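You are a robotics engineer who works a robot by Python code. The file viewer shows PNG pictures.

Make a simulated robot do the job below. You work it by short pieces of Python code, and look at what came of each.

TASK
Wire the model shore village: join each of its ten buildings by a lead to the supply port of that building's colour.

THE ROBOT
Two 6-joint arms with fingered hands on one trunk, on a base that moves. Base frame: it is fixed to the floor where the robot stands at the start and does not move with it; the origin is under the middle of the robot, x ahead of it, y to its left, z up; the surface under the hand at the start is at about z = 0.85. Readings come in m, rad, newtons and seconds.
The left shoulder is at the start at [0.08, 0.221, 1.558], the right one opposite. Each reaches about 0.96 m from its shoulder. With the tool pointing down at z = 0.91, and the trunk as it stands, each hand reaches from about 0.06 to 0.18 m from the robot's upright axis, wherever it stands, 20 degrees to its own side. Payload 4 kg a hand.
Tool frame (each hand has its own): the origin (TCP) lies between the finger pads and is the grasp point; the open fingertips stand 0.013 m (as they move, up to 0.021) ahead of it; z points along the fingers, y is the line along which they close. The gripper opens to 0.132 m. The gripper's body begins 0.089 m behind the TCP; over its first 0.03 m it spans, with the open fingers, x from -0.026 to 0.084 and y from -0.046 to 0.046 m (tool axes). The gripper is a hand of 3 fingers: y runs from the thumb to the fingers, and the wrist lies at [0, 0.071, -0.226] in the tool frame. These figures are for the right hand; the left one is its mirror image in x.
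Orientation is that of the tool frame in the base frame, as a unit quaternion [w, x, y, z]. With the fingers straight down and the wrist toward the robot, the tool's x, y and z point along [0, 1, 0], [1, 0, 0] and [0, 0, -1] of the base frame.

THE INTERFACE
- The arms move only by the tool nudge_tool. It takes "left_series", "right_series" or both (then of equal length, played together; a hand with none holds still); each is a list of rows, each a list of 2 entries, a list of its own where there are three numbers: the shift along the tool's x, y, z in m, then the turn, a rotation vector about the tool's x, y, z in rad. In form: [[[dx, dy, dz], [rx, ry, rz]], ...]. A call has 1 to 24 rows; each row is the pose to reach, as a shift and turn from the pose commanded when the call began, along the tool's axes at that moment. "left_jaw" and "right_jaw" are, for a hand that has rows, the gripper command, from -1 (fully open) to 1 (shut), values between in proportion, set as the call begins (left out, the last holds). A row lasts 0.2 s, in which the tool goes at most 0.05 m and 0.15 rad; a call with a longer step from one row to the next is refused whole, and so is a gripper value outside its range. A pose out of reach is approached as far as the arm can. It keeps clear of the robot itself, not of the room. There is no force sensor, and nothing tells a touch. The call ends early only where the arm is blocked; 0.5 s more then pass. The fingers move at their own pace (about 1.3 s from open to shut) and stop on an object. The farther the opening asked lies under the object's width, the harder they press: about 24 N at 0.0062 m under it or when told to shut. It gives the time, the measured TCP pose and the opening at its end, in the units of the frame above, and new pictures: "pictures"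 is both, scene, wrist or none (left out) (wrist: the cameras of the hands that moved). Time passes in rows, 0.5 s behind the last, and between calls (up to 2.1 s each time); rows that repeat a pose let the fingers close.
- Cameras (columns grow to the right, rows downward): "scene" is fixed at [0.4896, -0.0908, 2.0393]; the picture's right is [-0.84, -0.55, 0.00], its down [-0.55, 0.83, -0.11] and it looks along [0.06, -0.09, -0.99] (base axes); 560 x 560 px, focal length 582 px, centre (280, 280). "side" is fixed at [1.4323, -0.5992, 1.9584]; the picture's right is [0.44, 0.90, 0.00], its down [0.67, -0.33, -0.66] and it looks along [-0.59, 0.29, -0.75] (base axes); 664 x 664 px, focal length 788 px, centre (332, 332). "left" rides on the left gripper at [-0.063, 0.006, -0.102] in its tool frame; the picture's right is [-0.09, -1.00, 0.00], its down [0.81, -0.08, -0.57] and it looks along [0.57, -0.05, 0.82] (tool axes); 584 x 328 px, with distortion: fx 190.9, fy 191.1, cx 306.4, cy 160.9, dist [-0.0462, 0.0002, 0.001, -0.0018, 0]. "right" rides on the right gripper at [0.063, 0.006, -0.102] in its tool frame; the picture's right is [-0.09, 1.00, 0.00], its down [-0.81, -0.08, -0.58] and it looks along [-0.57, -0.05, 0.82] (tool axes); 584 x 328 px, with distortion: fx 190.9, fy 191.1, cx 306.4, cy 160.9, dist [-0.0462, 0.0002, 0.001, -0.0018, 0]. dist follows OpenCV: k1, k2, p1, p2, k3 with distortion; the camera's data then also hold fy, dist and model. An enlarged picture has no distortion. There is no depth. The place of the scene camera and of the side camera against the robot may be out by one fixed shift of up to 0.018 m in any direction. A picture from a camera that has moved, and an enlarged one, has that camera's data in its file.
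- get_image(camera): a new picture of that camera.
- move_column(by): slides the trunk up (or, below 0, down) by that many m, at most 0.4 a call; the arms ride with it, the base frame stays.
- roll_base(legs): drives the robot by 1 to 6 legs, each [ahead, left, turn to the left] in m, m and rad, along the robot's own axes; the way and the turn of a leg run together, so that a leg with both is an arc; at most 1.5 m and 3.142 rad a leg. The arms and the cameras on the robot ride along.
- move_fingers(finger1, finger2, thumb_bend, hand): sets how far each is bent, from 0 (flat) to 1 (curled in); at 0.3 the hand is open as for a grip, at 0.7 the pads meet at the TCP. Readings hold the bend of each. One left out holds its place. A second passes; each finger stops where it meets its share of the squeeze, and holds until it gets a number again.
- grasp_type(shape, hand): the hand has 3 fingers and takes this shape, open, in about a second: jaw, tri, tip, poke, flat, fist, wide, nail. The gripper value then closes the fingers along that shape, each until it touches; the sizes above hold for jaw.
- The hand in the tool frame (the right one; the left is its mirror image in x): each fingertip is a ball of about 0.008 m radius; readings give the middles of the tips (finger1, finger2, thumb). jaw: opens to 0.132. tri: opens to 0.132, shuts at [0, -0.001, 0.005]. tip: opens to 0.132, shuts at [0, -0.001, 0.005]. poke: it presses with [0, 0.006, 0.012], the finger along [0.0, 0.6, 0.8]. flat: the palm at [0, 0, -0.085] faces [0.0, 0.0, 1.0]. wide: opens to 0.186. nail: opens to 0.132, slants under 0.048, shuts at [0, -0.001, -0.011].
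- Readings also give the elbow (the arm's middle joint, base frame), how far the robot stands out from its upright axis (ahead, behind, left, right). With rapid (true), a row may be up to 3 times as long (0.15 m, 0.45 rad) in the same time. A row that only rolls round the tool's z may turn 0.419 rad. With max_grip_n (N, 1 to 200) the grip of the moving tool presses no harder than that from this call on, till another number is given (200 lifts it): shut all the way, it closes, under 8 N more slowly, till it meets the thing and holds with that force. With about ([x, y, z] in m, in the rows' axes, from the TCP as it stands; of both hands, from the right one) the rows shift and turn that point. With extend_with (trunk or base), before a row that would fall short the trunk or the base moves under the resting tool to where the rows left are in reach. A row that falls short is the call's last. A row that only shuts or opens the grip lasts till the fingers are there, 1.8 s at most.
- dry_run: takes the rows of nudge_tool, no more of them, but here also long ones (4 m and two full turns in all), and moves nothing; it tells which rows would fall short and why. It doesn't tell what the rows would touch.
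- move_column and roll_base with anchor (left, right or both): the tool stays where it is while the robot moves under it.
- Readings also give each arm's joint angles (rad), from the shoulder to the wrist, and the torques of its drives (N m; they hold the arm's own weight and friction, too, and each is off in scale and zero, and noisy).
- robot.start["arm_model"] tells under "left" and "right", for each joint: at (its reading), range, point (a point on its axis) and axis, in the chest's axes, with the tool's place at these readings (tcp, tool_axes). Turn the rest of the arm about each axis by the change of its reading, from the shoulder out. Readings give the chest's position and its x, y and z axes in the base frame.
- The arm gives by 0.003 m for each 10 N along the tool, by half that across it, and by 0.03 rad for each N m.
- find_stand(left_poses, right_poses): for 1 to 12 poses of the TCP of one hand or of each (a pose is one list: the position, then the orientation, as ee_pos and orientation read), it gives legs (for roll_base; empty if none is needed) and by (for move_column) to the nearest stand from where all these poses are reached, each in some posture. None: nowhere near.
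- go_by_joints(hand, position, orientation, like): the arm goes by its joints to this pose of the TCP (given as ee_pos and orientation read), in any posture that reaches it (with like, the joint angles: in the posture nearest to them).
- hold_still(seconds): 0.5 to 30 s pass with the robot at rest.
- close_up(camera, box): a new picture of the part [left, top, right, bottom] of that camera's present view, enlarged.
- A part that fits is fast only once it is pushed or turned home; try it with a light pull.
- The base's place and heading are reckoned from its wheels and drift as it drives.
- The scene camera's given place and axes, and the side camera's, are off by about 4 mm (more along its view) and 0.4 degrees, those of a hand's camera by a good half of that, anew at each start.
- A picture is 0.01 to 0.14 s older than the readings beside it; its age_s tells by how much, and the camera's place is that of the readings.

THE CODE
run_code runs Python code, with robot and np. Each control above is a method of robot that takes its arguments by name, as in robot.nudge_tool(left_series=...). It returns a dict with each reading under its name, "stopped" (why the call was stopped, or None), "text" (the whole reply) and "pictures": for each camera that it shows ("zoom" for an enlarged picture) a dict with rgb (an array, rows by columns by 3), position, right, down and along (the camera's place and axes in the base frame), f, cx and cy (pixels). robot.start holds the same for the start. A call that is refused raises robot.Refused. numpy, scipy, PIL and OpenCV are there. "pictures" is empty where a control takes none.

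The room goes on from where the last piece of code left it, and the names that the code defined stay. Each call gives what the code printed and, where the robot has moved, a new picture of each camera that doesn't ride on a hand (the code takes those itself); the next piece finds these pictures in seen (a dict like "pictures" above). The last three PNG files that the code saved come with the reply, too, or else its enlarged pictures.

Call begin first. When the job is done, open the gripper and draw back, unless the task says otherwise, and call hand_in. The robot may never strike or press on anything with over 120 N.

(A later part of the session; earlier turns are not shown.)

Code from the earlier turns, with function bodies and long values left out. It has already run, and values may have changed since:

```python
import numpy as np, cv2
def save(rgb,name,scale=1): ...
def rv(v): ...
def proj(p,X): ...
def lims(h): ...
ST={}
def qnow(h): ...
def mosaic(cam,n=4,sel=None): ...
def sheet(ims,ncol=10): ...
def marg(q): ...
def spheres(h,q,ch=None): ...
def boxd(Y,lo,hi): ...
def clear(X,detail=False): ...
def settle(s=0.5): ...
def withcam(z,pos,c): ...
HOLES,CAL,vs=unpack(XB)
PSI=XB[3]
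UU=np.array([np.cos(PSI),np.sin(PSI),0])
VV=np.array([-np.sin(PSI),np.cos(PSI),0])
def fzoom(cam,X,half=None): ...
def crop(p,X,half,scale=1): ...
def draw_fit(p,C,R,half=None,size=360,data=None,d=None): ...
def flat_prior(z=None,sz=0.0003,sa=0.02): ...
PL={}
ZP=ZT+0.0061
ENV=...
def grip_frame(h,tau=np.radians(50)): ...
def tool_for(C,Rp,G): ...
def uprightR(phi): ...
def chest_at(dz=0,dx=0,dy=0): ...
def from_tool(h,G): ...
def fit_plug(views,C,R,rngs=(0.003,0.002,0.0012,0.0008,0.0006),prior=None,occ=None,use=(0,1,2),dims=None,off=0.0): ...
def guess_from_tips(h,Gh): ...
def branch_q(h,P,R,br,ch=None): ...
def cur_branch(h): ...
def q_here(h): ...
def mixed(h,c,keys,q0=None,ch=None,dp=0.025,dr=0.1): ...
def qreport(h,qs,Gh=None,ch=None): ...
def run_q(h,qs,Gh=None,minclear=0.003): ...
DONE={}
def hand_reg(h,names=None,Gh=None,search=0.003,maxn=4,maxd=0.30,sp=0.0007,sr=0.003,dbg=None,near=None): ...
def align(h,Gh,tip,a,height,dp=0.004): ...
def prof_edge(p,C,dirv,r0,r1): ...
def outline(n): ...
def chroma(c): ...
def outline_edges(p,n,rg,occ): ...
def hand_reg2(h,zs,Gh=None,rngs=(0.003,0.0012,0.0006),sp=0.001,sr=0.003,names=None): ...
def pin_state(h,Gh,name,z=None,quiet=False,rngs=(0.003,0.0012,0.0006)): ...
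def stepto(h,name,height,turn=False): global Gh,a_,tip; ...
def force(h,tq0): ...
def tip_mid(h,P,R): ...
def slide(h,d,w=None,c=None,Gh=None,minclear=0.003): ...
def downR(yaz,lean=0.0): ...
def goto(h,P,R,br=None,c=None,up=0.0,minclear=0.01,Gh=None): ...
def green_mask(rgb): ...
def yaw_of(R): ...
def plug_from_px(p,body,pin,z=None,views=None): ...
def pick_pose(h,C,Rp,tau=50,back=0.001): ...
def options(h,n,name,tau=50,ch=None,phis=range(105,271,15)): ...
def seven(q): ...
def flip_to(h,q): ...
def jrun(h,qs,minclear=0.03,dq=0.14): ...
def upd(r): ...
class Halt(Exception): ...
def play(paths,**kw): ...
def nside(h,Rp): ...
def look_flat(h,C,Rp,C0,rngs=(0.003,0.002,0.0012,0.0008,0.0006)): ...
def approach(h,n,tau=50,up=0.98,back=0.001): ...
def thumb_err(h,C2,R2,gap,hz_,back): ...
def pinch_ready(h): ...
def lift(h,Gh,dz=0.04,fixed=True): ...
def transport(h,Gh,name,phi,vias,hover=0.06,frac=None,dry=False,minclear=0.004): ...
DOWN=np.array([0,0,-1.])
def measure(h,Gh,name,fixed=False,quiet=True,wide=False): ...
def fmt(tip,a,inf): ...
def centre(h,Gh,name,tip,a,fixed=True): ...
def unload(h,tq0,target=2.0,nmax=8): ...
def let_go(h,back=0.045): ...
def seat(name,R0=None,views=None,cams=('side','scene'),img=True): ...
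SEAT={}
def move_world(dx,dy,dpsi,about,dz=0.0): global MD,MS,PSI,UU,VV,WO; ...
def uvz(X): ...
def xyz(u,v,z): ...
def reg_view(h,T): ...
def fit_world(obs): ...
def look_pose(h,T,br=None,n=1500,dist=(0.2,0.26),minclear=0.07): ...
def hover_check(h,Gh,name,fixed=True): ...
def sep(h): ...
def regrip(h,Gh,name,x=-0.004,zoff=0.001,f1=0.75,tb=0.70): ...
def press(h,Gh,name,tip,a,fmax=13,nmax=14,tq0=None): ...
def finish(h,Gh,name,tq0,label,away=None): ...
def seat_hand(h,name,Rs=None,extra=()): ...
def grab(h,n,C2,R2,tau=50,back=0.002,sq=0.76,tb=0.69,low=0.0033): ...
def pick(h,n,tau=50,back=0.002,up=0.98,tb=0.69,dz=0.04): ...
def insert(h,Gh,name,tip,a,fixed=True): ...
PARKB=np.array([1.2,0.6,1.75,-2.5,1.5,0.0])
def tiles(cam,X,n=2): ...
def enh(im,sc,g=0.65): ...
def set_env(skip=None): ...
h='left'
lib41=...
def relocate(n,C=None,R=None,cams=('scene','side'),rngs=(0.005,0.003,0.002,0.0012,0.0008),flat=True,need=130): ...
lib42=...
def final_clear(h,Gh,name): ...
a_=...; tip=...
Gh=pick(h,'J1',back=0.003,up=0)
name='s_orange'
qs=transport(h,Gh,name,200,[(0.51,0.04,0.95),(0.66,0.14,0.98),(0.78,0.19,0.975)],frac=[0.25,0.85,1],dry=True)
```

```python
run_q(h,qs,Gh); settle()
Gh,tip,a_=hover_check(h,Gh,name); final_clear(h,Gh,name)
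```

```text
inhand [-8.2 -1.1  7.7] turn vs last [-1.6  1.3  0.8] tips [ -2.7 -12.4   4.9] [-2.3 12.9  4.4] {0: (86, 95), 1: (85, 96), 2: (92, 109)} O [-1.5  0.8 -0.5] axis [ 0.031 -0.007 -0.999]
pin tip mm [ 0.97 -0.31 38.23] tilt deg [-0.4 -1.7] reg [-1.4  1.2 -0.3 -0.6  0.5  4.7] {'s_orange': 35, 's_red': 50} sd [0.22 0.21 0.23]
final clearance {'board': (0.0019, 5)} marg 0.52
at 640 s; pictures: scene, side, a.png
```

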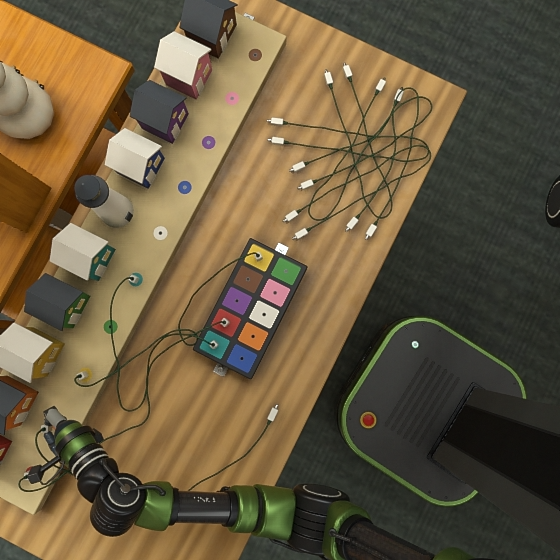

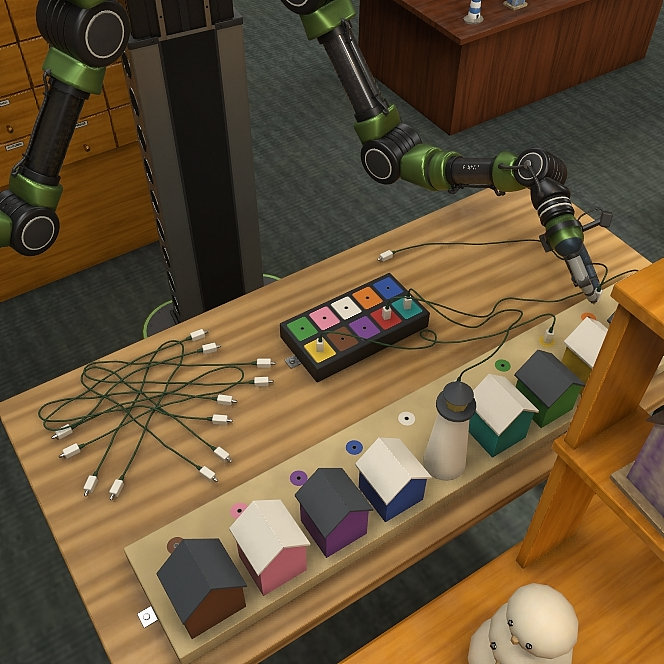

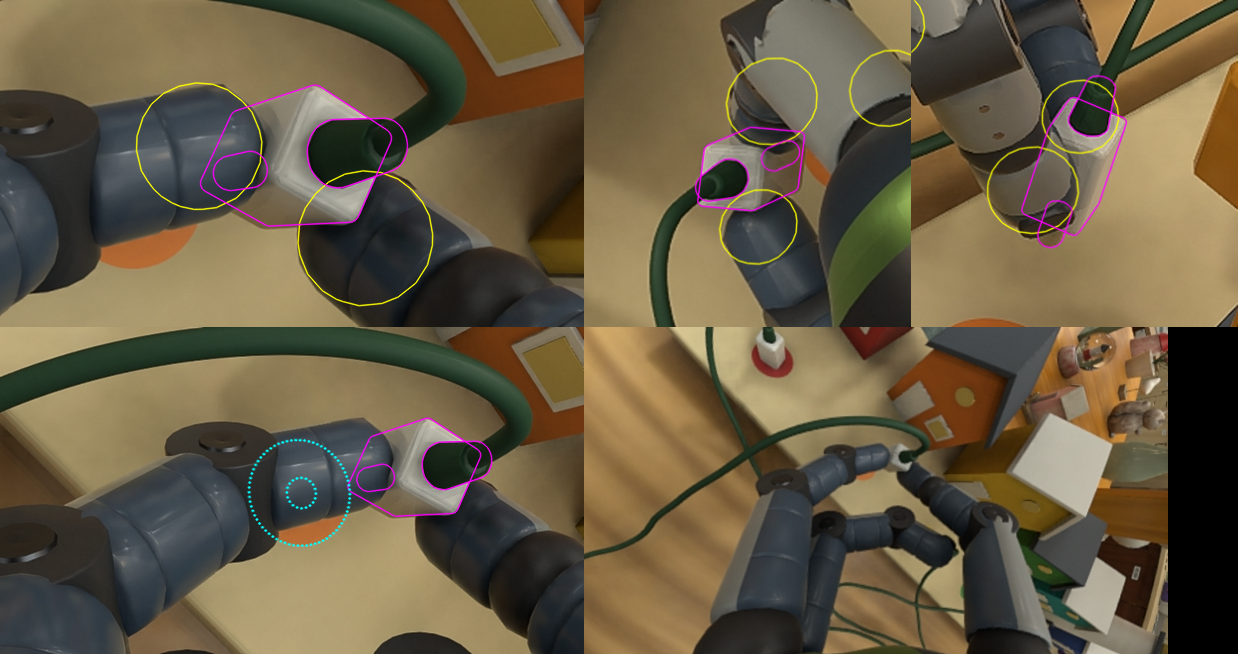

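```python
Gh,tip,a_,tq0,res=insert(h,Gh,name,tip,a_)
if res=='home': save(finish(h,Gh,name,tq0,'J1'),'b.png',1.5); set_env()
```

```text
8mm tip [-0.18  0.83  8.38] tilt [ 0.1 -0.3] reg 83 fit 280 f [ -2.4 -12.2   5. ] th [-2.1 13.1  4. ]
  2mm tip [-1.34 -0.24  2.72] tilt [-2.   0.7] reg 69 fit 90 f [ -1.6 -11.9   4.5] th [-2.  13.5  3.7]
  2mm tip [ 1.08 -0.47  1.18] tilt [ 2.1 -0.7] reg 61 fit 85 f [ -2.8 -12.5   5. ] th [-2.5 12.8  4.5]
  2mm tip [-1.99  0.25  2.93] tilt [-2.4  0.8] reg 70 fit 83 f [ -1.7 -11.9   4.5] th [-2.  13.4  3.8]
  2mm tip [ 0.61 -0.57  1.99] tilt [-0.1 -0.4] reg 61 fit 81 f [ -1.8 -11.9   4.5] th [-2.  13.4  3.8]
   0 F [-2.3  1.9  1.3] tip [-0.65  0.29 -1.14] tilt [-1.9  1.1] reg 65 fit 87 f [ -1.1 -11.    3.8] th [-2.4 14.   3.1] 0.025
   1 F [0.9 1.2 3.5] tip [-0.8   0.33 -2.15] tilt [-1.   0.7] reg 65 fit 87 f [ -0.9 -10.8   3.5] th [-2.  13.4  3.9] 0.0242
   2 F [-0.9  1.4  4.5] tip [-0.8   0.36 -3.6 ] tilt [-0.7  0.9] reg 50 fit 89 f [ -1.4 -11.2   3.5] th [-2.4 13.6  3.6] 0.0248
   3 F [-0.2  1.   7. ] tip [-0.76  0.34 -3.79] tilt [-0.2  0.7] reg 50 fit 90 f [ -1.2 -11.1   3.5] th [-2.1 13.7  3.4] 0.0248
   4 F [1.3 2.4 8. ] tip [-0.89  0.48 -4.59] tilt [-0.3  1.6] reg 52 fit 90 f [ -0.9 -11.1   3.4] th [-2.1 13.7  3.4] 0.0248
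   5 F [-0.9  3.2  7.1] tip [-1.14  0.67 -5.69] tilt [-2.9  3.9] reg 47 fit 100 f [  0.8 -11.7   4.4] th [-0.6 13.5  2.6] 0.0253
   6 F [-0.9  2.2  7.6] tip [-1.12  1.18 -9.42] tilt [0.6 2.2] reg 42 fit 95 f [  0.5 -11.1   3. ] th [ 0.9 14.7  2.4] 0.0258
   7 F [1.5 1.7 8.2] tip [-0.65  0.22 -8.82] tilt [0.8 0.4] reg 42 fit 88 f [ -0.3 -11.4   3. ] th [ 1.4 13.9  4. ] 0.0253
   8 F [1.5 1.5 9.9] tip [-0.74  0.38 -9.21] tilt [-0.6  0.3] reg 37 fit 102 f [  2.3 -12.5   3.9] th [ 3.5 13.6  3.9] 0.0261
   -> slid
  unloaded [ 2.7 -0.7  1.1]
  regrip shift [-0.9  1.3  7.1]
  again [ 1.9 -1.5  0. ] {0: (122, 141)} tilt [-0.1 -1.5]
  closed [-0.0118  0.0117  0.0039  0.0003 -0.0089  0.0052] [0.68, 1.0, 0.7] 0.0239
   tip [-0.33 -0.1  -9.85] tilt [ 1.  -1.7] reg 31 fit 83 f [ -3.6 -11.2   0.9] th [-4.  12.7  0.8]
   0 F [ 4.7 -2.9  2.7] tip [-0.38 -0.19 -9.64] tilt [ 0.9 -2.7] reg 38 fit 86 f [ -3.4 -11.1   0.7] th [-3.4 12.8  0.6] 0.0239
   1 F [ 4.3 -1.   5.3] tip [ -0.07  -0.16 -10.03] tilt [ 1.4 -2.6] reg 29 fit 80 f [ -3.4 -11.1   0.9] th [-3.4 12.9  0.5] 0.0239
   2 F [3.  0.1 8.1] tip [-0.24 -0.22 -9.38] tilt [ 1.8 -1.5] reg 37 fit 76 f [ -2.9 -10.8   0.9] th [-4.1 13.4  1.1] 0.0243
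   3 F [0.6 3.4 6.5] tip [-0.28 -0.16 -9.62] tilt [-0.1  0.1] reg 32 fit 84 f [ -2.4 -11.    1.4] th [-3.  13.3 -0.1] 0.0243
   4 F [3.1 2.7 8.7] tip [-0.59  0.07 -9.29] tilt [-0.4 -0.2] reg 32 fit 94 f [ -0.5 -11.6   1.1] th [-2.  12.5  0.1] 0.0242
   5 F [ 2.8  1.5 10.6] tip [-0.55  0.08 -9.44] tilt [-0.5 -0.5] reg 33 fit 89 f [ -0.4 -11.5   1. ] th [-1.8 12.7 -0.2] 0.0242
   6 F [ 2.7  2.4 12.5] tip [-0.56  0.04 -9.47] tilt [-0.5 -0.6] reg 30 fit 92 f [ -0.2 -11.5   1. ] th [-1.6 12.7 -0.4] 0.0242
   7 F [ 1.   4.7 11.4] tip [-0.5  -0.   -9.52] tilt [-0.9 -0.2] reg 37 fit 92 f [ -0.7 -10.6   0.8] th [ 0.2 12.6 -1. ] 0.0233
   8 F [ 3.8  5.3 15.1] tip [-0.63  0.04 -9.33] tilt [-0.8 -0.2] reg 34 fit 97 f [  0.1 -11.6   0.8] th [-0.1 13.9 -0.5] 0.0255
   -> home
  unloaded [ 0.6 -0.1  1.6]
  pull [ 0.5 -0.3 -1.4] tip [-0.54 -0.05 -9.38] tilt [-0.7 -1. ] reg 29 fit 88 f [ -0.3 -11.3   0.5] th [-1.2 13.1 -0.8]
  reg [-0.7 -0.   0.8] {'s_orange': 102, 's_red': 42, 's_yellow': 32}
s_orange centre height 13.13 lowest edge 0.95 tilt 1.4 xy [-0.4  0.1] {0: (124, 149)}
at 693 s; pictures: scene, side, a.png, b.png
```

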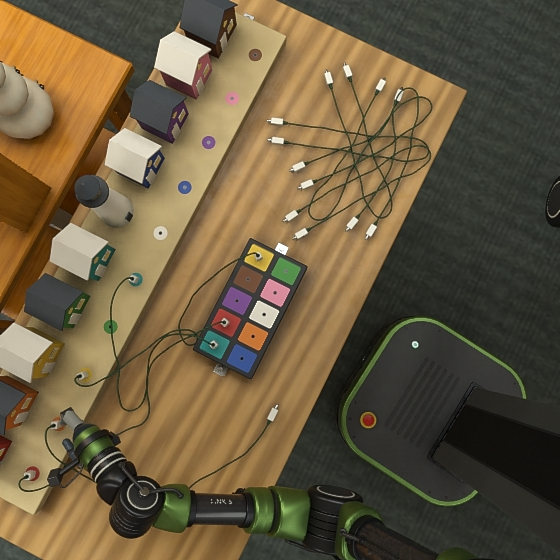

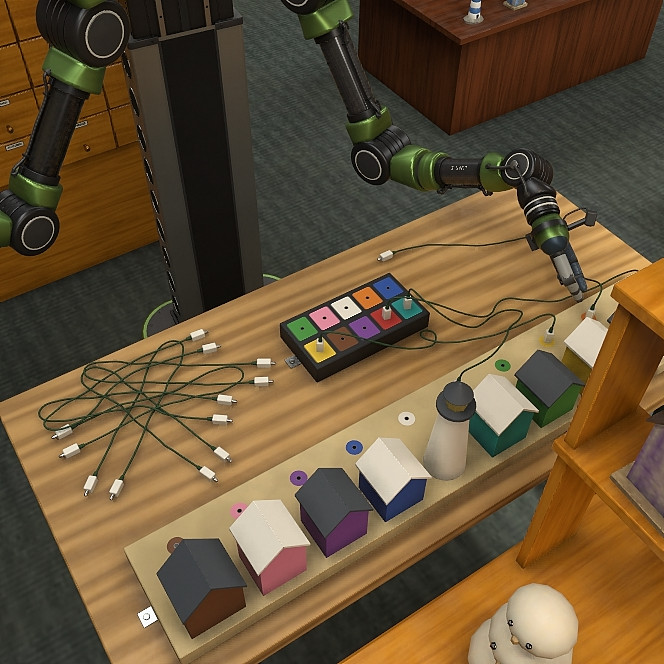

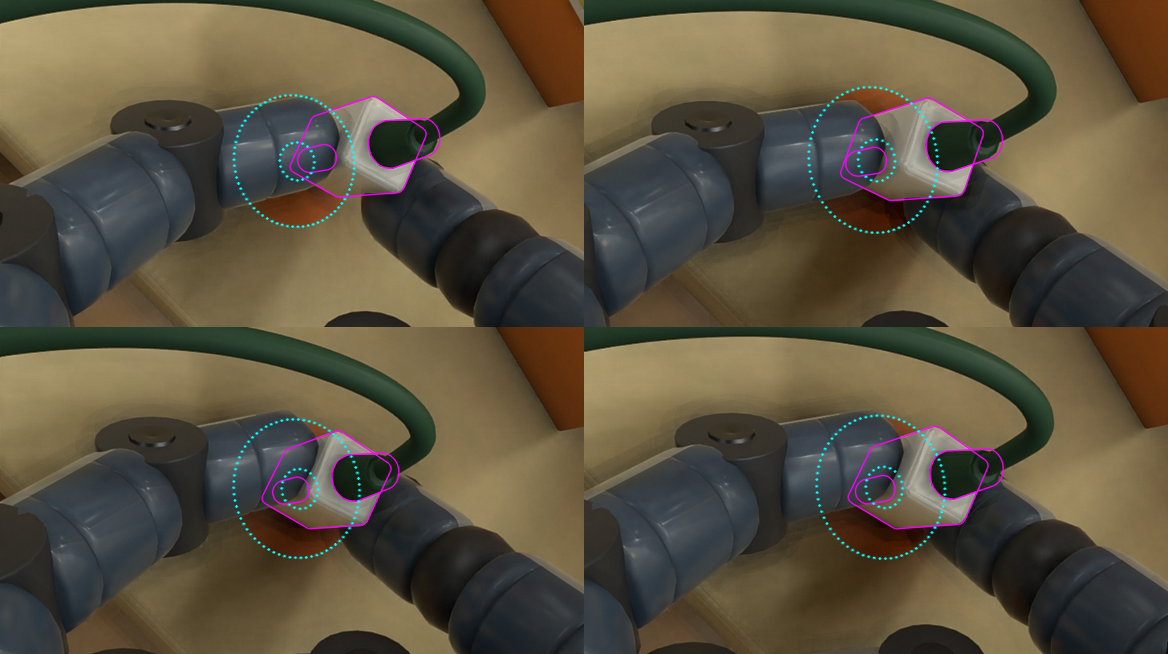

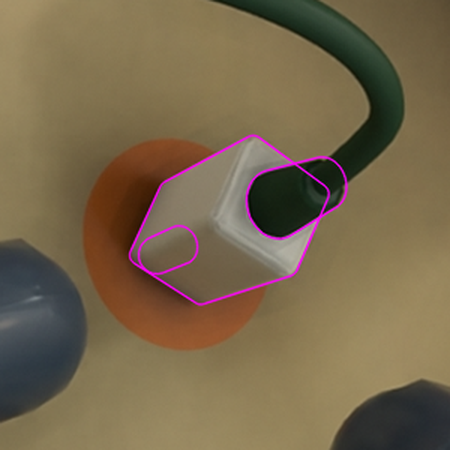

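```python
slide(h,-UU*0.06+[0,0,0.08]); jrun(h,[PARKB]); settle()
def table(h,pairs,stands,phis=range(120,241,15),tau=50):
    G=grip_frame(h,np.radians(tau))
    for n,name in pairs:
        print('==',n,name)
        for dx,dy,dz in stands:
            ch=chest_at(dz,dx,dy); s=''
            for br in 'AB':
                q=branch_q(h,*pick_pose(h,*PL[n],tau),br,ch)
                if q is None or marg(q)<0.08: continue
                ec=clear(spheres(h,q,ch))[17:].min(); ok=[]
                for ph in phis:
                    qq=[branch_q(h,*tool_for(HOLES[name]+[0,0,z],uprightR(np.radians(ph)+PSI),G),br,ch) for z in(0.013,0.07)]
                    if all(x is not None and marg(x)>0.1 and abs(x[4])>0.35 for x in qq) and abs(qq[0][3]-q[3])<2.6 and abs(qq[0][5]-q[5])<3.6 and clear(spheres(h,qq[0],ch)).min()>0.002: ok.append(ph)
                s+=f' | {br} m{marg(q):.2f} el{ec:.3f} {ok}'
            print('   ',(dx,dy,dz),s)
stands=[(0,0.1,-0.27),(0,0,-0.27),(0.1,0,-0.27),(0.1,0.1,-0.27),(0,-0.17,-0.27),(0.1,-0.17,-0.27),(0.05,-0.35,-0.27)]
table('right',[('E1','s_brown'),('E2','p_brown'),('A2','s_purple'),('A1','p_purple'),('D1','s_pink'),('D2','p_pink'),('F1','s_white'),('F2','p_white'),('B1','s_blue'),('C1','p_green')],stands)
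```

```text
== E1 s_brown
    (0, 0.1, -0.27)  | A m0.39 el0.105 [] | B m0.29 el0.105 []
    (0, 0, -0.27)  | A m0.57 el0.098 [] | B m0.19 el0.098 []
    (0.1, 0, -0.27)  | A m0.51 el0.081 [180] | B m0.25 el0.081 [135, 150, 165, 180]
    (0.1, 0.1, -0.27)  | A m0.34 el0.070 [] | B m0.35 el0.070 [120, 135, 150]
    (0, -0.17, -0.27)  | A m0.73 el0.101 [165, 180]
    (0.1, -0.17, -0.27)  | A m0.44 el0.093 [180, 195, 210]
    (0.05, -0.35, -0.27)  | A m0.64 el0.097 [165, 180, 195, 210]
== E2 p_brown
    (0, 0.1, -0.27)  | A m0.46 el0.107 [] | B m0.26 el0.107 [165]
    (0, 0, -0.27)  | A m0.64 el0.104 [] | B m0.15 el0.104 [165]
    (0.1, 0, -0.27)  | A m0.47 el0.096 [] | B m0.22 el0.096 [165]
    (0.1, 0.1, -0.27)  | A m0.38 el0.084 [] | B m0.33 el0.084 [165]
    (0, -0.17, -0.27)  | A m0.59 el0.104 []
    (0.1, -0.17, -0.27)  | A m0.32 el0.103 []
    (0.05, -0.35, -0.27)  | A m0.55 el0.103 [120]
== A2 s_purple
    (0, 0.1, -0.27)  | A m0.73 el0.107 [150, 165]
    (0, 0, -0.27)  | A m0.91 el0.093 [150, 165, 180]
    (0.1, 0, -0.27)  | A m0.80 el0.059 [165, 180, 195, 210]
    (0.1, 0.1, -0.27)  | A m0.86 el0.059 [165, 180, 195]
    (0, -0.17, -0.27)  | A m0.79 el0.092 [150, 165, 180, 195, 210]
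    (0.1, -0.17, -0.27)  | A m0.62 el0.073 [165, 180, 195, 210, 225]
    (0.05, -0.35, -0.27)  | A m0.60 el0.085 [120, 165, 180, 195, 210, 225] | B m0.26 el0.085 [120, 135]
== A1 p_purple
    (0, 0.1, -0.27)  | A m0.46 el0.113 [195, 210]
    (0, 0, -0.27)  | A m0.78 el0.101 [195, 210]
    (0.1, 0, -0.27)  | A m0.85 el0.059 [195, 210]
    (0.1, 0.1, -0.27)  | A m0.91 el0.065 [195]
    (0, -0.17, -0.27)  | A m0.85 el0.090 [195, 210, 225, 240]
    (0.1, -0.17, -0.27)  | A m0.71 el0.061 [195, 210, 225, 240]
    (0.05, -0.35, -0.27)  | A m0.67 el0.080 [195, 210, 225, 240] | B m0.20 el0.080 [150]
== D1 s_pink
    (0, 0.1, -0.27)  | A m0.38 el0.113 [] | B m0.27 el0.113 [135]
    (0, 0, -0.27)  | A m0.57 el0.105 [] | B m0.17 el0.105 [135, 150, 165]
    (0.1, 0, -0.27)  | A m0.52 el0.069 [195] | B m0.23 el0.069 [135, 150, 165, 180, 195]
    (0.1, 0.1, -0.27)  | A m0.36 el0.072 [] | B m0.31 el0.072 [135, 150, 165, 180]
    (0, -0.17, -0.27)  | A m0.79 el0.096 [180, 195]
    (0.1, -0.17, -0.27)  | A m0.56 el0.082 [180, 195, 210]
    (0.05, -0.35, -0.27)  | A m0.67 el0.091 [180, 195, 210, 225]
== D2 p_pink
    (0, 0.1, -0.27)  | A m0.46 el0.113 [] | B m0.24 el0.113 [165, 180, 195]
    (0, 0, -0.27)  | A m0.64 el0.104 [] | B m0.14 el0.104 [165, 180, 195, 210]
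    (0.1, 0, -0.27)  | A m0.56 el0.082 [] | B m0.21 el0.082 []
    (0.1, 0.1, -0.27)  | A m0.40 el0.076 [] | B m0.30 el0.076 []
    (0, -0.17, -0.27)  | A m0.72 el0.103 [210, 225]
    (0.1, -0.17, -0.27)  | A m0.43 el0.097 [225]
    (0.05, -0.35, -0.27)  | A m0.56 el0.101 [120, 210, 225, 240]
== F1 s_white
    (0, 0.1, -0.27)  | B m0.37 el0.114 [165, 180, 195, 210]
    (0, 0, -0.27)  | A m0.18 el0.114 [] | B m0.40 el0.114 [165, 180, 195, 210]
    (0.1, 0, -0.27)  | A m0.11 el0.105 [] | B m0.26 el0.105 [165, 180, 195, 210, 225]
    (0.1, 0.1, -0.27)  | B m0.21 el0.094 [165, 180, 195, 210]
    (0, -0.17, -0.27)  | A m0.48 el0.114 [] | B m0.28 el0.114 [180, 195, 210]
    (0.1, -0.17, -0.27)  | A m0.31 el0.114 [240] | B m0.31 el0.114 [180, 195, 210, 225, 240]
    (0.05, -0.35, -0.27)  | A m0.37 el0.114 [210]
== F2 p_white
    (0, 0.1, -0.27)  | B m0.25 el0.115 [165, 180, 195]
    (0, 0, -0.27)  | B m0.27 el0.115 [180, 195, 210]
    (0.1, 0, -0.27)  | B m0.12 el0.112 [210]
    (0.1, 0.1, -0.27)  | B m0.08 el0.099 [195]
    (0, -0.17, -0.27)  | A m0.33 el0.115 [] | B m0.38 el0.115 [195, 210, 225, 240]
    (0.1, -0.17, -0.27)  | A m0.22 el0.115 [] | B m0.29 el0.115 [195, 210, 225, 240]
    (0.05, -0.35, -0.27)  | A m0.32 el0.115 [120, 135]
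== B1 s_blue
    (0, 0.1, -0.27)  | A m0.19 el0.113 [120, 135, 150, 165, 180, 195] | B m0.19 el0.113 []
    (0, 0, -0.27)  | A m0.53 el0.113 [135, 150, 165, 180, 195] | B m0.39 el0.113 [120]
    (0.1, 0, -0.27)  | A m0.44 el0.051 [135, 150, 165, 180, 195, 210] | B m0.44 el0.051 [120]
    (0.1, 0.1, -0.27)  | A m0.61 el0.070 [120, 135, 150, 165, 180, 195, 210] | B m0.40 el0.070 []
    (0, -0.17, -0.27)  | A m0.26 el0.092 [150, 165, 180, 195, 210] | B m0.26 el0.092 [120, 135]
    (0.1, -0.17, -0.27)  | A m0.18 el0.054 [150, 165, 180, 195, 210, 225] | B m0.18 el0.054 [120, 135]
    (0.05, -0.35, -0.27) 
== C1 p_green
    (0, 0.1, -0.27) 
    (0, 0, -0.27)  | A m0.11 el0.114 [135, 150, 165, 180, 195]
    (0.1, 0, -0.27) 
    (0.1, 0.1, -0.27)  | A m0.18 el0.100 [180]
    (0, -0.17, -0.27) 
    (0.1, -0.17, -0.27) 
    (0.05, -0.35, -0.27)
at 700 s; pictures: scene, side
```

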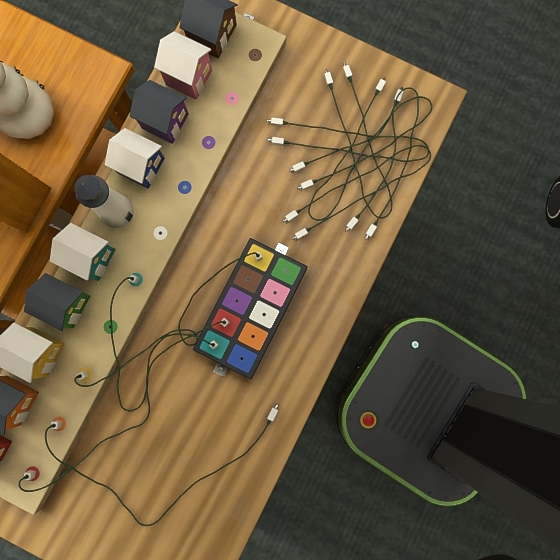

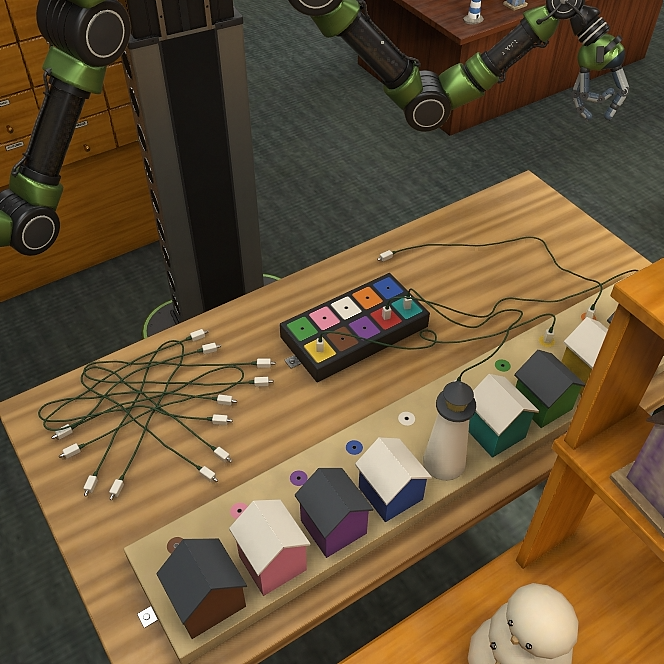

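```python
import inspect,os
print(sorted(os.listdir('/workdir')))
names=['relocate','options','pick','pinch_ready','approach','grab','lift','inhand','transport','hover_check','final_clear','insert','finish','table']
import re
src={}
for i in range(1,60):
    p=f'/workdir/lib{i}.py'
    if os.path.exists(p):
        t=open(p).read()
        for m in re.finditer(r'^def (\w+)\(.*?(?=^\S|\Z)',t,flags=re.S|re.M):
            pass
        import ast
        tree=ast.parse(t)
        for node in tree.body:
            if isinstance(node,ast.FunctionDef):
                src[node.name]=(i,ast.get_source_segment(t,node))
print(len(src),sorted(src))
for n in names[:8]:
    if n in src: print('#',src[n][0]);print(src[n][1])
```

```text
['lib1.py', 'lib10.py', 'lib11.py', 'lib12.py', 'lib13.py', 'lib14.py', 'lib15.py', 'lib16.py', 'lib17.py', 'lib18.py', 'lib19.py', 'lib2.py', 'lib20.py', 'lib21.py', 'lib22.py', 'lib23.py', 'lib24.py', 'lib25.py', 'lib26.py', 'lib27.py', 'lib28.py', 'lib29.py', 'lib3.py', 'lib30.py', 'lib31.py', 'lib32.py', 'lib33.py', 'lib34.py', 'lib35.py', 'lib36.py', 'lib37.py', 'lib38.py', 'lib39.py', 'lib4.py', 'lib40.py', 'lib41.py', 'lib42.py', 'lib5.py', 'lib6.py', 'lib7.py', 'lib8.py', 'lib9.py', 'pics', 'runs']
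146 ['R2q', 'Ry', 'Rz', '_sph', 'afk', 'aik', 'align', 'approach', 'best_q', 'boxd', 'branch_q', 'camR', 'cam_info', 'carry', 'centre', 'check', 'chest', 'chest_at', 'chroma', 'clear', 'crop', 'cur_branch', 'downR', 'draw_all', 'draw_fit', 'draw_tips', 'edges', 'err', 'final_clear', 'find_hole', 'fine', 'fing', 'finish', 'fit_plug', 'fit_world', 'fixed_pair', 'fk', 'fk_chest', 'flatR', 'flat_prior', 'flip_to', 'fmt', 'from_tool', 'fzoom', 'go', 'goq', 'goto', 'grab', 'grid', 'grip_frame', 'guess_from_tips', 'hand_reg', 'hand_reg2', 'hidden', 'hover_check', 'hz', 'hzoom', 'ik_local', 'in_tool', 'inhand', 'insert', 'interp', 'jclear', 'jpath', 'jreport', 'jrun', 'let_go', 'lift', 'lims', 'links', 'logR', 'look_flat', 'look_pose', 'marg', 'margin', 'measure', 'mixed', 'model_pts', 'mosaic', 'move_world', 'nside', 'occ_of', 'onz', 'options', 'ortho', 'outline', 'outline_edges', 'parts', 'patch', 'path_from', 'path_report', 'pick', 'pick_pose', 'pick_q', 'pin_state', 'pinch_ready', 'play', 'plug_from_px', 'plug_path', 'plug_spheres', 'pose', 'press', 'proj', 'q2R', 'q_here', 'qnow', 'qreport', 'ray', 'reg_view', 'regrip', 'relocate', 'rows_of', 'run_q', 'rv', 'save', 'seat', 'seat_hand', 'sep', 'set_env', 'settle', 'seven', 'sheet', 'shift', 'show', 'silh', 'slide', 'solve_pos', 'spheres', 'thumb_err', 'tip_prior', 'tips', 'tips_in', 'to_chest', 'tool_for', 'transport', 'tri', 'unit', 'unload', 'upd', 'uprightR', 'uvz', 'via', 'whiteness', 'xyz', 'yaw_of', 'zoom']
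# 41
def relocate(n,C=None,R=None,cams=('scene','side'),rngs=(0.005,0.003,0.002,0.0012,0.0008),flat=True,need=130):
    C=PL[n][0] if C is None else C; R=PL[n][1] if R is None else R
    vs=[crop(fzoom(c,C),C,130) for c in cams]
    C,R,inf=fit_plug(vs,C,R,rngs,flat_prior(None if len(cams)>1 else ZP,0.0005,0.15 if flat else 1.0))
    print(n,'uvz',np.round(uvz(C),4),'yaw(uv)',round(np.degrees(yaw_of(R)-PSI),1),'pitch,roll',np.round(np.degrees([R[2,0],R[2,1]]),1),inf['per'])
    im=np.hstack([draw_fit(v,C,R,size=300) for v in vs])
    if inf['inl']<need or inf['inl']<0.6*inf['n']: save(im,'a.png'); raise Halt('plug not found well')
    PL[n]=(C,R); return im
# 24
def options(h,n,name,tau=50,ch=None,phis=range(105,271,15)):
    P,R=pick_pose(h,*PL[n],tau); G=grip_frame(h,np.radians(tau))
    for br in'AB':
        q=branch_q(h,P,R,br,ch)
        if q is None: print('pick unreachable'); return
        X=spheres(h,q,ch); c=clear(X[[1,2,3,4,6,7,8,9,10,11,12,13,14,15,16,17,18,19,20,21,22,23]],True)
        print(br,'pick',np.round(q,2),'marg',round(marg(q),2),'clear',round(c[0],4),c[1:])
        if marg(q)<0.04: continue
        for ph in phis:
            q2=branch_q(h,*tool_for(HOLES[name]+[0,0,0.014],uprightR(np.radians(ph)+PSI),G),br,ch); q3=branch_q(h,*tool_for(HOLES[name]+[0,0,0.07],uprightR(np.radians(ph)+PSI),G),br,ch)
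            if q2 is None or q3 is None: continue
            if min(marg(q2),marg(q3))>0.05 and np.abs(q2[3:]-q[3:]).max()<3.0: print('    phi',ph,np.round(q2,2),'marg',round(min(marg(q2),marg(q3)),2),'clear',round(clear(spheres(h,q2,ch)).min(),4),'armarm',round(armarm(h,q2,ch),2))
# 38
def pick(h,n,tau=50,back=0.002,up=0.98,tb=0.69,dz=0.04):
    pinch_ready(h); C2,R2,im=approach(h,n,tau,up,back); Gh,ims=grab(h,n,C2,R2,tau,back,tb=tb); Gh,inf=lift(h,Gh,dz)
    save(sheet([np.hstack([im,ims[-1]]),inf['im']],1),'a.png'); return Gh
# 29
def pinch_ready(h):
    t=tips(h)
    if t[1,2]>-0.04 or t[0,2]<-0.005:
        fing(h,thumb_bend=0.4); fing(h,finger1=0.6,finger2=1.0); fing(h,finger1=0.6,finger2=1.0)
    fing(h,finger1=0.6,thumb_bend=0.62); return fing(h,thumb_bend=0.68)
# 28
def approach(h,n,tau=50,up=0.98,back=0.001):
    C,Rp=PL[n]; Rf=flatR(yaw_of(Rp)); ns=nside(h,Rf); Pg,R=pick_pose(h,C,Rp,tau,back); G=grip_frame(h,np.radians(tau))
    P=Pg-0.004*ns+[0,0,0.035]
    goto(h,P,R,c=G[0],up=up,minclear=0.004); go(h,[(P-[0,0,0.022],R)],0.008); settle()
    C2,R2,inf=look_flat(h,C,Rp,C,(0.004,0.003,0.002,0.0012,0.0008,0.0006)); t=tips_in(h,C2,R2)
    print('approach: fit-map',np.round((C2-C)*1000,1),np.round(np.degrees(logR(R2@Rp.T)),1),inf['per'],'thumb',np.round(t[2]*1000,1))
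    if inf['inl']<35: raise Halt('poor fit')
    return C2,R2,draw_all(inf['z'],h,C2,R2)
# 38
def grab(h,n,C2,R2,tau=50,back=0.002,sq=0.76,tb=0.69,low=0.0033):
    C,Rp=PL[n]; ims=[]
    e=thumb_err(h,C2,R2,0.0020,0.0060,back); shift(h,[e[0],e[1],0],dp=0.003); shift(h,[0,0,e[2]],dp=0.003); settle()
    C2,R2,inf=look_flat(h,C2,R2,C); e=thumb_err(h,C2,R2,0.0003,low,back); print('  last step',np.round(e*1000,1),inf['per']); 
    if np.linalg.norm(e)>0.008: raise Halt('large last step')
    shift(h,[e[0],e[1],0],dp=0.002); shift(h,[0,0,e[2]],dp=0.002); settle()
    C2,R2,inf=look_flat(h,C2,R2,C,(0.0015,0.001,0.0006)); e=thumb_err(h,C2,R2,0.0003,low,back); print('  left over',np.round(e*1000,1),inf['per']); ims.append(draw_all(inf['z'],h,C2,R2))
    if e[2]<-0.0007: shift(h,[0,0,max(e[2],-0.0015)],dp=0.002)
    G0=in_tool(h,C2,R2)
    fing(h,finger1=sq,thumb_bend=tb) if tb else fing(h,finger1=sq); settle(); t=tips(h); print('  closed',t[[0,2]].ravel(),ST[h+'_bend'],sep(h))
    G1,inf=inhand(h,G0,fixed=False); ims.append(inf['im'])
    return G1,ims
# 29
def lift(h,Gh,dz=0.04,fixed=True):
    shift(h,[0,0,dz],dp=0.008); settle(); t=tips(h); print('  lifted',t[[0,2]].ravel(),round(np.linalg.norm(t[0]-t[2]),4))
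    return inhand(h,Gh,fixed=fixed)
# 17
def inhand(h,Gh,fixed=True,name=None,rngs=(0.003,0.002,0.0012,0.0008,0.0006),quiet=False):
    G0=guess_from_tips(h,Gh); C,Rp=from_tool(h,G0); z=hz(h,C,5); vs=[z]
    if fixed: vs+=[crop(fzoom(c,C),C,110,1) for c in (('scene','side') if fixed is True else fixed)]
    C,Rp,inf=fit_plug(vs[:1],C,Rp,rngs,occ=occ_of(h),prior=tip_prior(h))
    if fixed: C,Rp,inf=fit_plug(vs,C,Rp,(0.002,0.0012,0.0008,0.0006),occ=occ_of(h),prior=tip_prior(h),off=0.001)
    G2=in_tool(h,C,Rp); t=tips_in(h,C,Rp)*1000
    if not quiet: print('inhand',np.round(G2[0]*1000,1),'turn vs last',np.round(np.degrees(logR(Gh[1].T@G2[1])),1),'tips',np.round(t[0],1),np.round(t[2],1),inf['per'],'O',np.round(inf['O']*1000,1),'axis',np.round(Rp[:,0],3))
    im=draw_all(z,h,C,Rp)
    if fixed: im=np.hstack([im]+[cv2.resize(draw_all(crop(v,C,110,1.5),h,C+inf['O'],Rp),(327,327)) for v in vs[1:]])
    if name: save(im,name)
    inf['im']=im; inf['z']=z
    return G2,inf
at 700 s; pictures: none, as the robot has not moved
```

```python
def ortho_uv(p,ur,vr,z,res=0.0005):
    us=np.arange(ur[1],ur[0],-res); vs=np.arange(vr[1],vr[0],-res)
    U,V=np.meshgrid(us,vs,indexing='ij'); O=xyz(0,0,z); X=O+U.reshape(-1,1)*(xyz(1,0,z)-O)+V.reshape(-1,1)*(xyz(0,1,z)-O)
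    uv=proj(p,X).astype(np.float32)
    im=cv2.remap(np.ascontiguousarray(p['rgb']),(uv[:,0]-.5).reshape(U.shape),(uv[:,1]-.5).reshape(U.shape),cv2.INTER_CUBIC)
    return im
def overview(cam,ur=(0.36,0.92),vr=(-0.82,0.0),z=0.855,res=0.0007,label=True,n=4):
    p=withcam(mosaic(cam,n),*CAL[cam]); im=ortho_uv(p,ur,vr,z,res)
    px=lambda u,v:(int((vr[1]-v)/res),int((ur[1]-u)/res))
    if label:
        for u in np.arange(np.ceil(ur[0]*10)/10,ur[1],0.1): cv2.putText(im,f'{u:.1f}',(2,px(u,0)[1]+4),0,0.4,(255,255,0),1); cv2.line(im,(26,px(u,0)[1]),(34,px(u,0)[1]),(255,255,0),1)
        for v in np.arange(np.ceil(vr[0]*10)/10,vr[1],0.1): cv2.putText(im,f'{v:.1f}',(px(0,v)[0]-16,12),0,0.4,(255,255,0),1); cv2.line(im,(px(0,v)[0],14),(px(0,v)[0],22),(255,255,0),1)
        for k,(C,R) in PL.items():
            if k in DONE.values(): continue
            u,v,_=uvz(C); x,y=px(u,v); cv2.putText(im,k,(x+12,y-10),0,0.45,(255,0,0),1)
    return im,p
print(DONE,list(PL))
im,ps=overview('scene'); save(im,'a.png')
im,pd=overview('side'); save(im,'b.png')
```

```text
{'s_yellow': 'G2', 'p_yellow': 'G1', 's_red': 'H1', 'p_red': 'H2', 's_teal': 'I1', 'p_teal': 'I2', 's_orange': 'J1'} ['A1', 'A2', 'B1', 'B2', 'C1', 'C2', 'D1', 'D2', 'E1', 'E2', 'F1', 'F2', 'G1', 'G2', 'H1', 'H2', 'I1', 'I2', 'J1', 'J2']
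at 700 s; pictures: a.png, b.png
```

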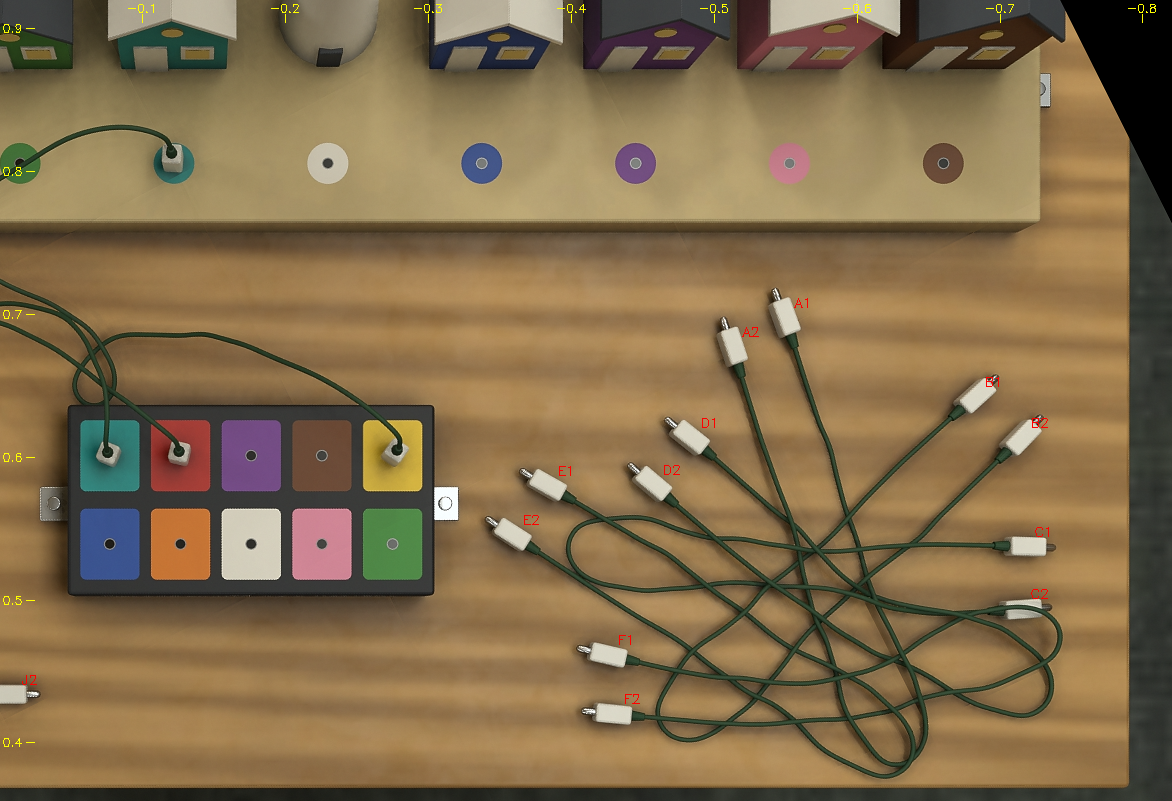

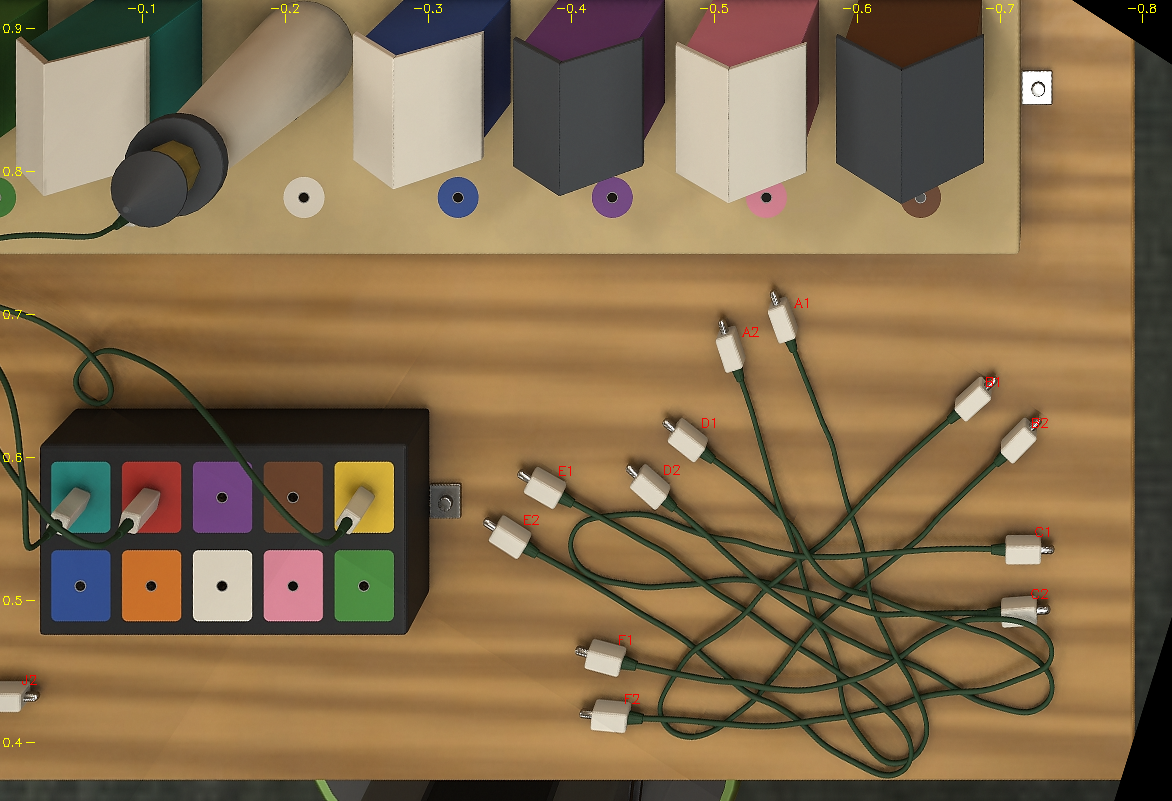

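```python
ims=[relocate(n) for n in ('E1','E2')]
save(sheet(ims,1),'a.png')
h='right'
print(qnow('right'),qnow('left'))
print('E1 s_brown'); options(h,'E1','s_brown')
print('E2 p_brown'); options(h,'E2','p_brown')
print('E1 p_brown'); options(h,'E1','p_brown')
print('E2 s_brown'); options(h,'E2','s_brown')
print(lims(h) if callable(lims) else lims)
z=fzoom('scene',xyz(0.50,-0.53,0.855),60); save(z['rgb'],'b.png',2)
```

```text
E1 uvz [ 0.5803 -0.382   0.8571] yaw(uv) 60.4 pitch,roll [0.4 2. ] {0: (161, 199), 1: (174, 208)}
E2 uvz [ 0.5459 -0.3575  0.857 ] yaw(uv) 57.1 pitch,roll [0.4 2.5] {0: (157, 197), 1: (182, 204)}
[ 1.164  0.546  1.854  0.012 -1.899 -0.009] [ 1.21   0.595  1.761 -2.494  1.51  -0.003]
E1 s_brown
A pick [ 0.1   0.17  1.83  0.23 -1.24 -2.09] marg 0.74 clear 0.0039 ('table', np.int64(0))
B pick [ 0.1   0.17  1.83 -2.91  1.24  1.05] marg -0.05 clear 0.0039 ('table', np.int64(0))
E2 p_brown
A pick [ 0.04  0.06  1.97  0.14 -1.25 -1.98] marg 0.6 clear 0.0037 ('table', np.int64(0))
    phi 105 [-0.73  0.55  1.33 -1.07 -1.4  -2.67] marg 0.21 clear 0.005 armarm 0.29
B pick [ 0.04  0.06  1.97 -3.    1.25  1.16] marg -0.14 clear 0.0037 ('table', np.int64(0))
E1 p_brown
A pick [ 0.1   0.17  1.83  0.23 -1.24 -2.09] marg 0.74 clear 0.0039 ('table', np.int64(0))
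    phi 105 [-0.73  0.55  1.33 -1.07 -1.4  -2.67] marg 0.21 clear 0.005 armarm 0.29
B pick [ 0.1   0.17  1.83 -2.91  1.24  1.05] marg -0.05 clear 0.0039 ('table', np.int64(0))
E2 s_brown
A pick [ 0.04  0.06  1.97  0.14 -1.25 -1.98] marg 0.6 clear 0.0037 ('table', np.int64(0))
    phi 180 [ 0.37  0.96  0.57  1.14 -1.19  1.01] marg 0.12 clear 0.005 armarm 0.44
B pick [ 0.04  0.06  1.97 -3.    1.25  1.16] marg -0.14 clear 0.0037 ('table', np.int64(0))
[[-1.8675  1.8675]
 [-1.1519  2.1642]
 [ 0.0349  2.5656]
 [-2.8623  2.8623]
 [-2.0071  2.0071]
 [-3.002   3.002 ]]
at 700 s; pictures: a.png, b.png
```

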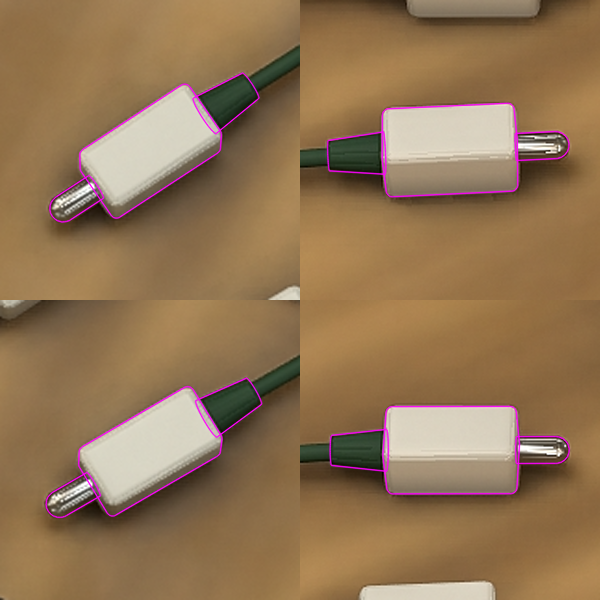

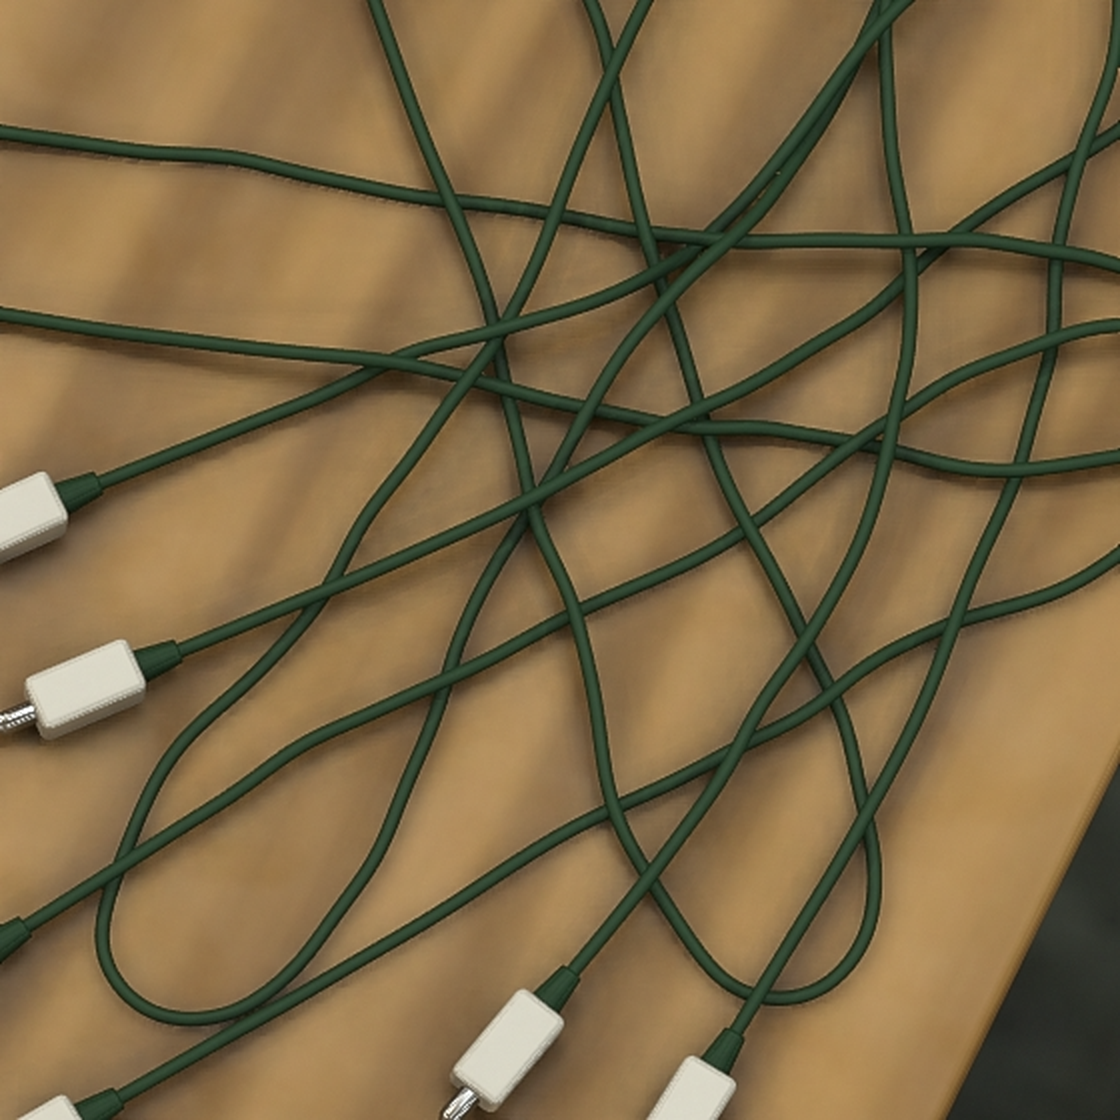

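```python
print('LEFT')
table('left',[('E2','p_brown'),('A1','p_purple'),('D2','p_pink'),('F2','p_white')],[(0,-0.17,-0.27),(0,-0.3,-0.27),(0,-0.45,-0.27),(0.05,-0.55,-0.27),(0.1,-0.7,-0.27)])
print('RIGHT')
table('right',[('E1','s_brown'),('E2','p_brown'),('E2','s_brown'),('E1','p_brown')],[(0,-0.17,-0.27),(0.05,-0.17,-0.27),(0.1,-0.17,-0.27),(0.1,-0.1,-0.27),(0.1,0,-0.27),(0.05,-0.3,-0.27)])
print({k:v for k,v in ST.items() if 'stand' in k or 'base' in k or 'chest' in k})
```

```text
LEFT
== E2 p_brown
    (0, -0.17, -0.27) 
    (0, -0.3, -0.27) 
    (0, -0.45, -0.27) 
    (0.05, -0.55, -0.27) 
    (0.1, -0.7, -0.27) 
== A1 p_purple
    (0, -0.17, -0.27) 
    (0, -0.3, -0.27) 
    (0, -0.45, -0.27) 
    (0.05, -0.55, -0.27) 
    (0.1, -0.7, -0.27)  | A m0.10 el0.058 [195, 210, 225, 240] | B m0.10 el0.058 []
== D2 p_pink
    (0, -0.17, -0.27) 
    (0, -0.3, -0.27) 
    (0, -0.45, -0.27) 
    (0.05, -0.55, -0.27) 
    (0.1, -0.7, -0.27) 
== F2 p_white
    (0, -0.17, -0.27) 
    (0, -0.3, -0.27) 
    (0, -0.45, -0.27) 
    (0.05, -0.55, -0.27) 
    (0.1, -0.7, -0.27) 
RIGHT
== E1 s_brown
    (0, -0.17, -0.27)  | A m0.73 el0.101 [165, 180]
    (0.05, -0.17, -0.27)  | A m0.58 el0.095 [165, 180, 195]
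    (0.1, -0.17, -0.27)  | A m0.43 el0.093 [180, 195, 210]
    (0.1, -0.1, -0.27)  | A m0.48 el0.088 [180, 195] | B m0.10 el0.088 [135, 150, 165, 180, 195]
    (0.1, 0, -0.27)  | A m0.51 el0.081 [180] | B m0.25 el0.081 [135, 150, 165, 180]
    (0.05, -0.3, -0.27)  | A m0.60 el0.097 [165, 180, 195, 210]
== E2 p_brown
    (0, -0.17, -0.27)  | A m0.59 el0.104 []
    (0.05, -0.17, -0.27)  | A m0.45 el0.103 []
    (0.1, -0.17, -0.27)  | A m0.32 el0.104 []
    (0.1, -0.1, -0.27)  | A m0.35 el0.102 []
    (0.1, 0, -0.27)  | A m0.46 el0.097 [] | B m0.22 el0.097 [165]
    (0.05, -0.3, -0.27)  | A m0.50 el0.103 [120]
== E2 s_brown
    (0, -0.17, -0.27)  | A m0.59 el0.104 [165, 180]
    (0.05, -0.17, -0.27)  | A m0.45 el0.103 [165, 180, 195]
    (0.1, -0.17, -0.27)  | A m0.32 el0.104 [165, 180, 195, 210]
    (0.1, -0.1, -0.27)  | A m0.35 el0.102 [165, 180, 195]
    (0.1, 0, -0.27)  | A m0.46 el0.097 [180] | B m0.22 el0.097 [135, 150, 165, 180]
    (0.05, -0.3, -0.27)  | A m0.50 el0.103 [165, 180, 195, 210]
== E1 p_brown
    (0, -0.17, -0.27)  | A m0.73 el0.101 []
    (0.05, -0.17, -0.27)  | A m0.58 el0.095 []
    (0.1, -0.17, -0.27)  | A m0.43 el0.093 []
    (0.1, -0.1, -0.27)  | A m0.48 el0.088 [] | B m0.10 el0.088 []
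    (0.1, 0, -0.27)  | A m0.51 el0.081 [] | B m0.25 el0.081 [165]
    (0.05, -0.3, -0.27)  | A m0.60 el0.097 [120]
{'stands out': [0.445, 0.29, 0.798, 0.852], 'chest position': [0.003, -0.1712, 1.2901], 'chest axes': [[1.0, -0.0022, -0.0015], [0.0022, 1.0, -0.0001], [0.0015, 0.0001, 1.0]]}
at 700 s; pictures: none, as the robot has not moved
```

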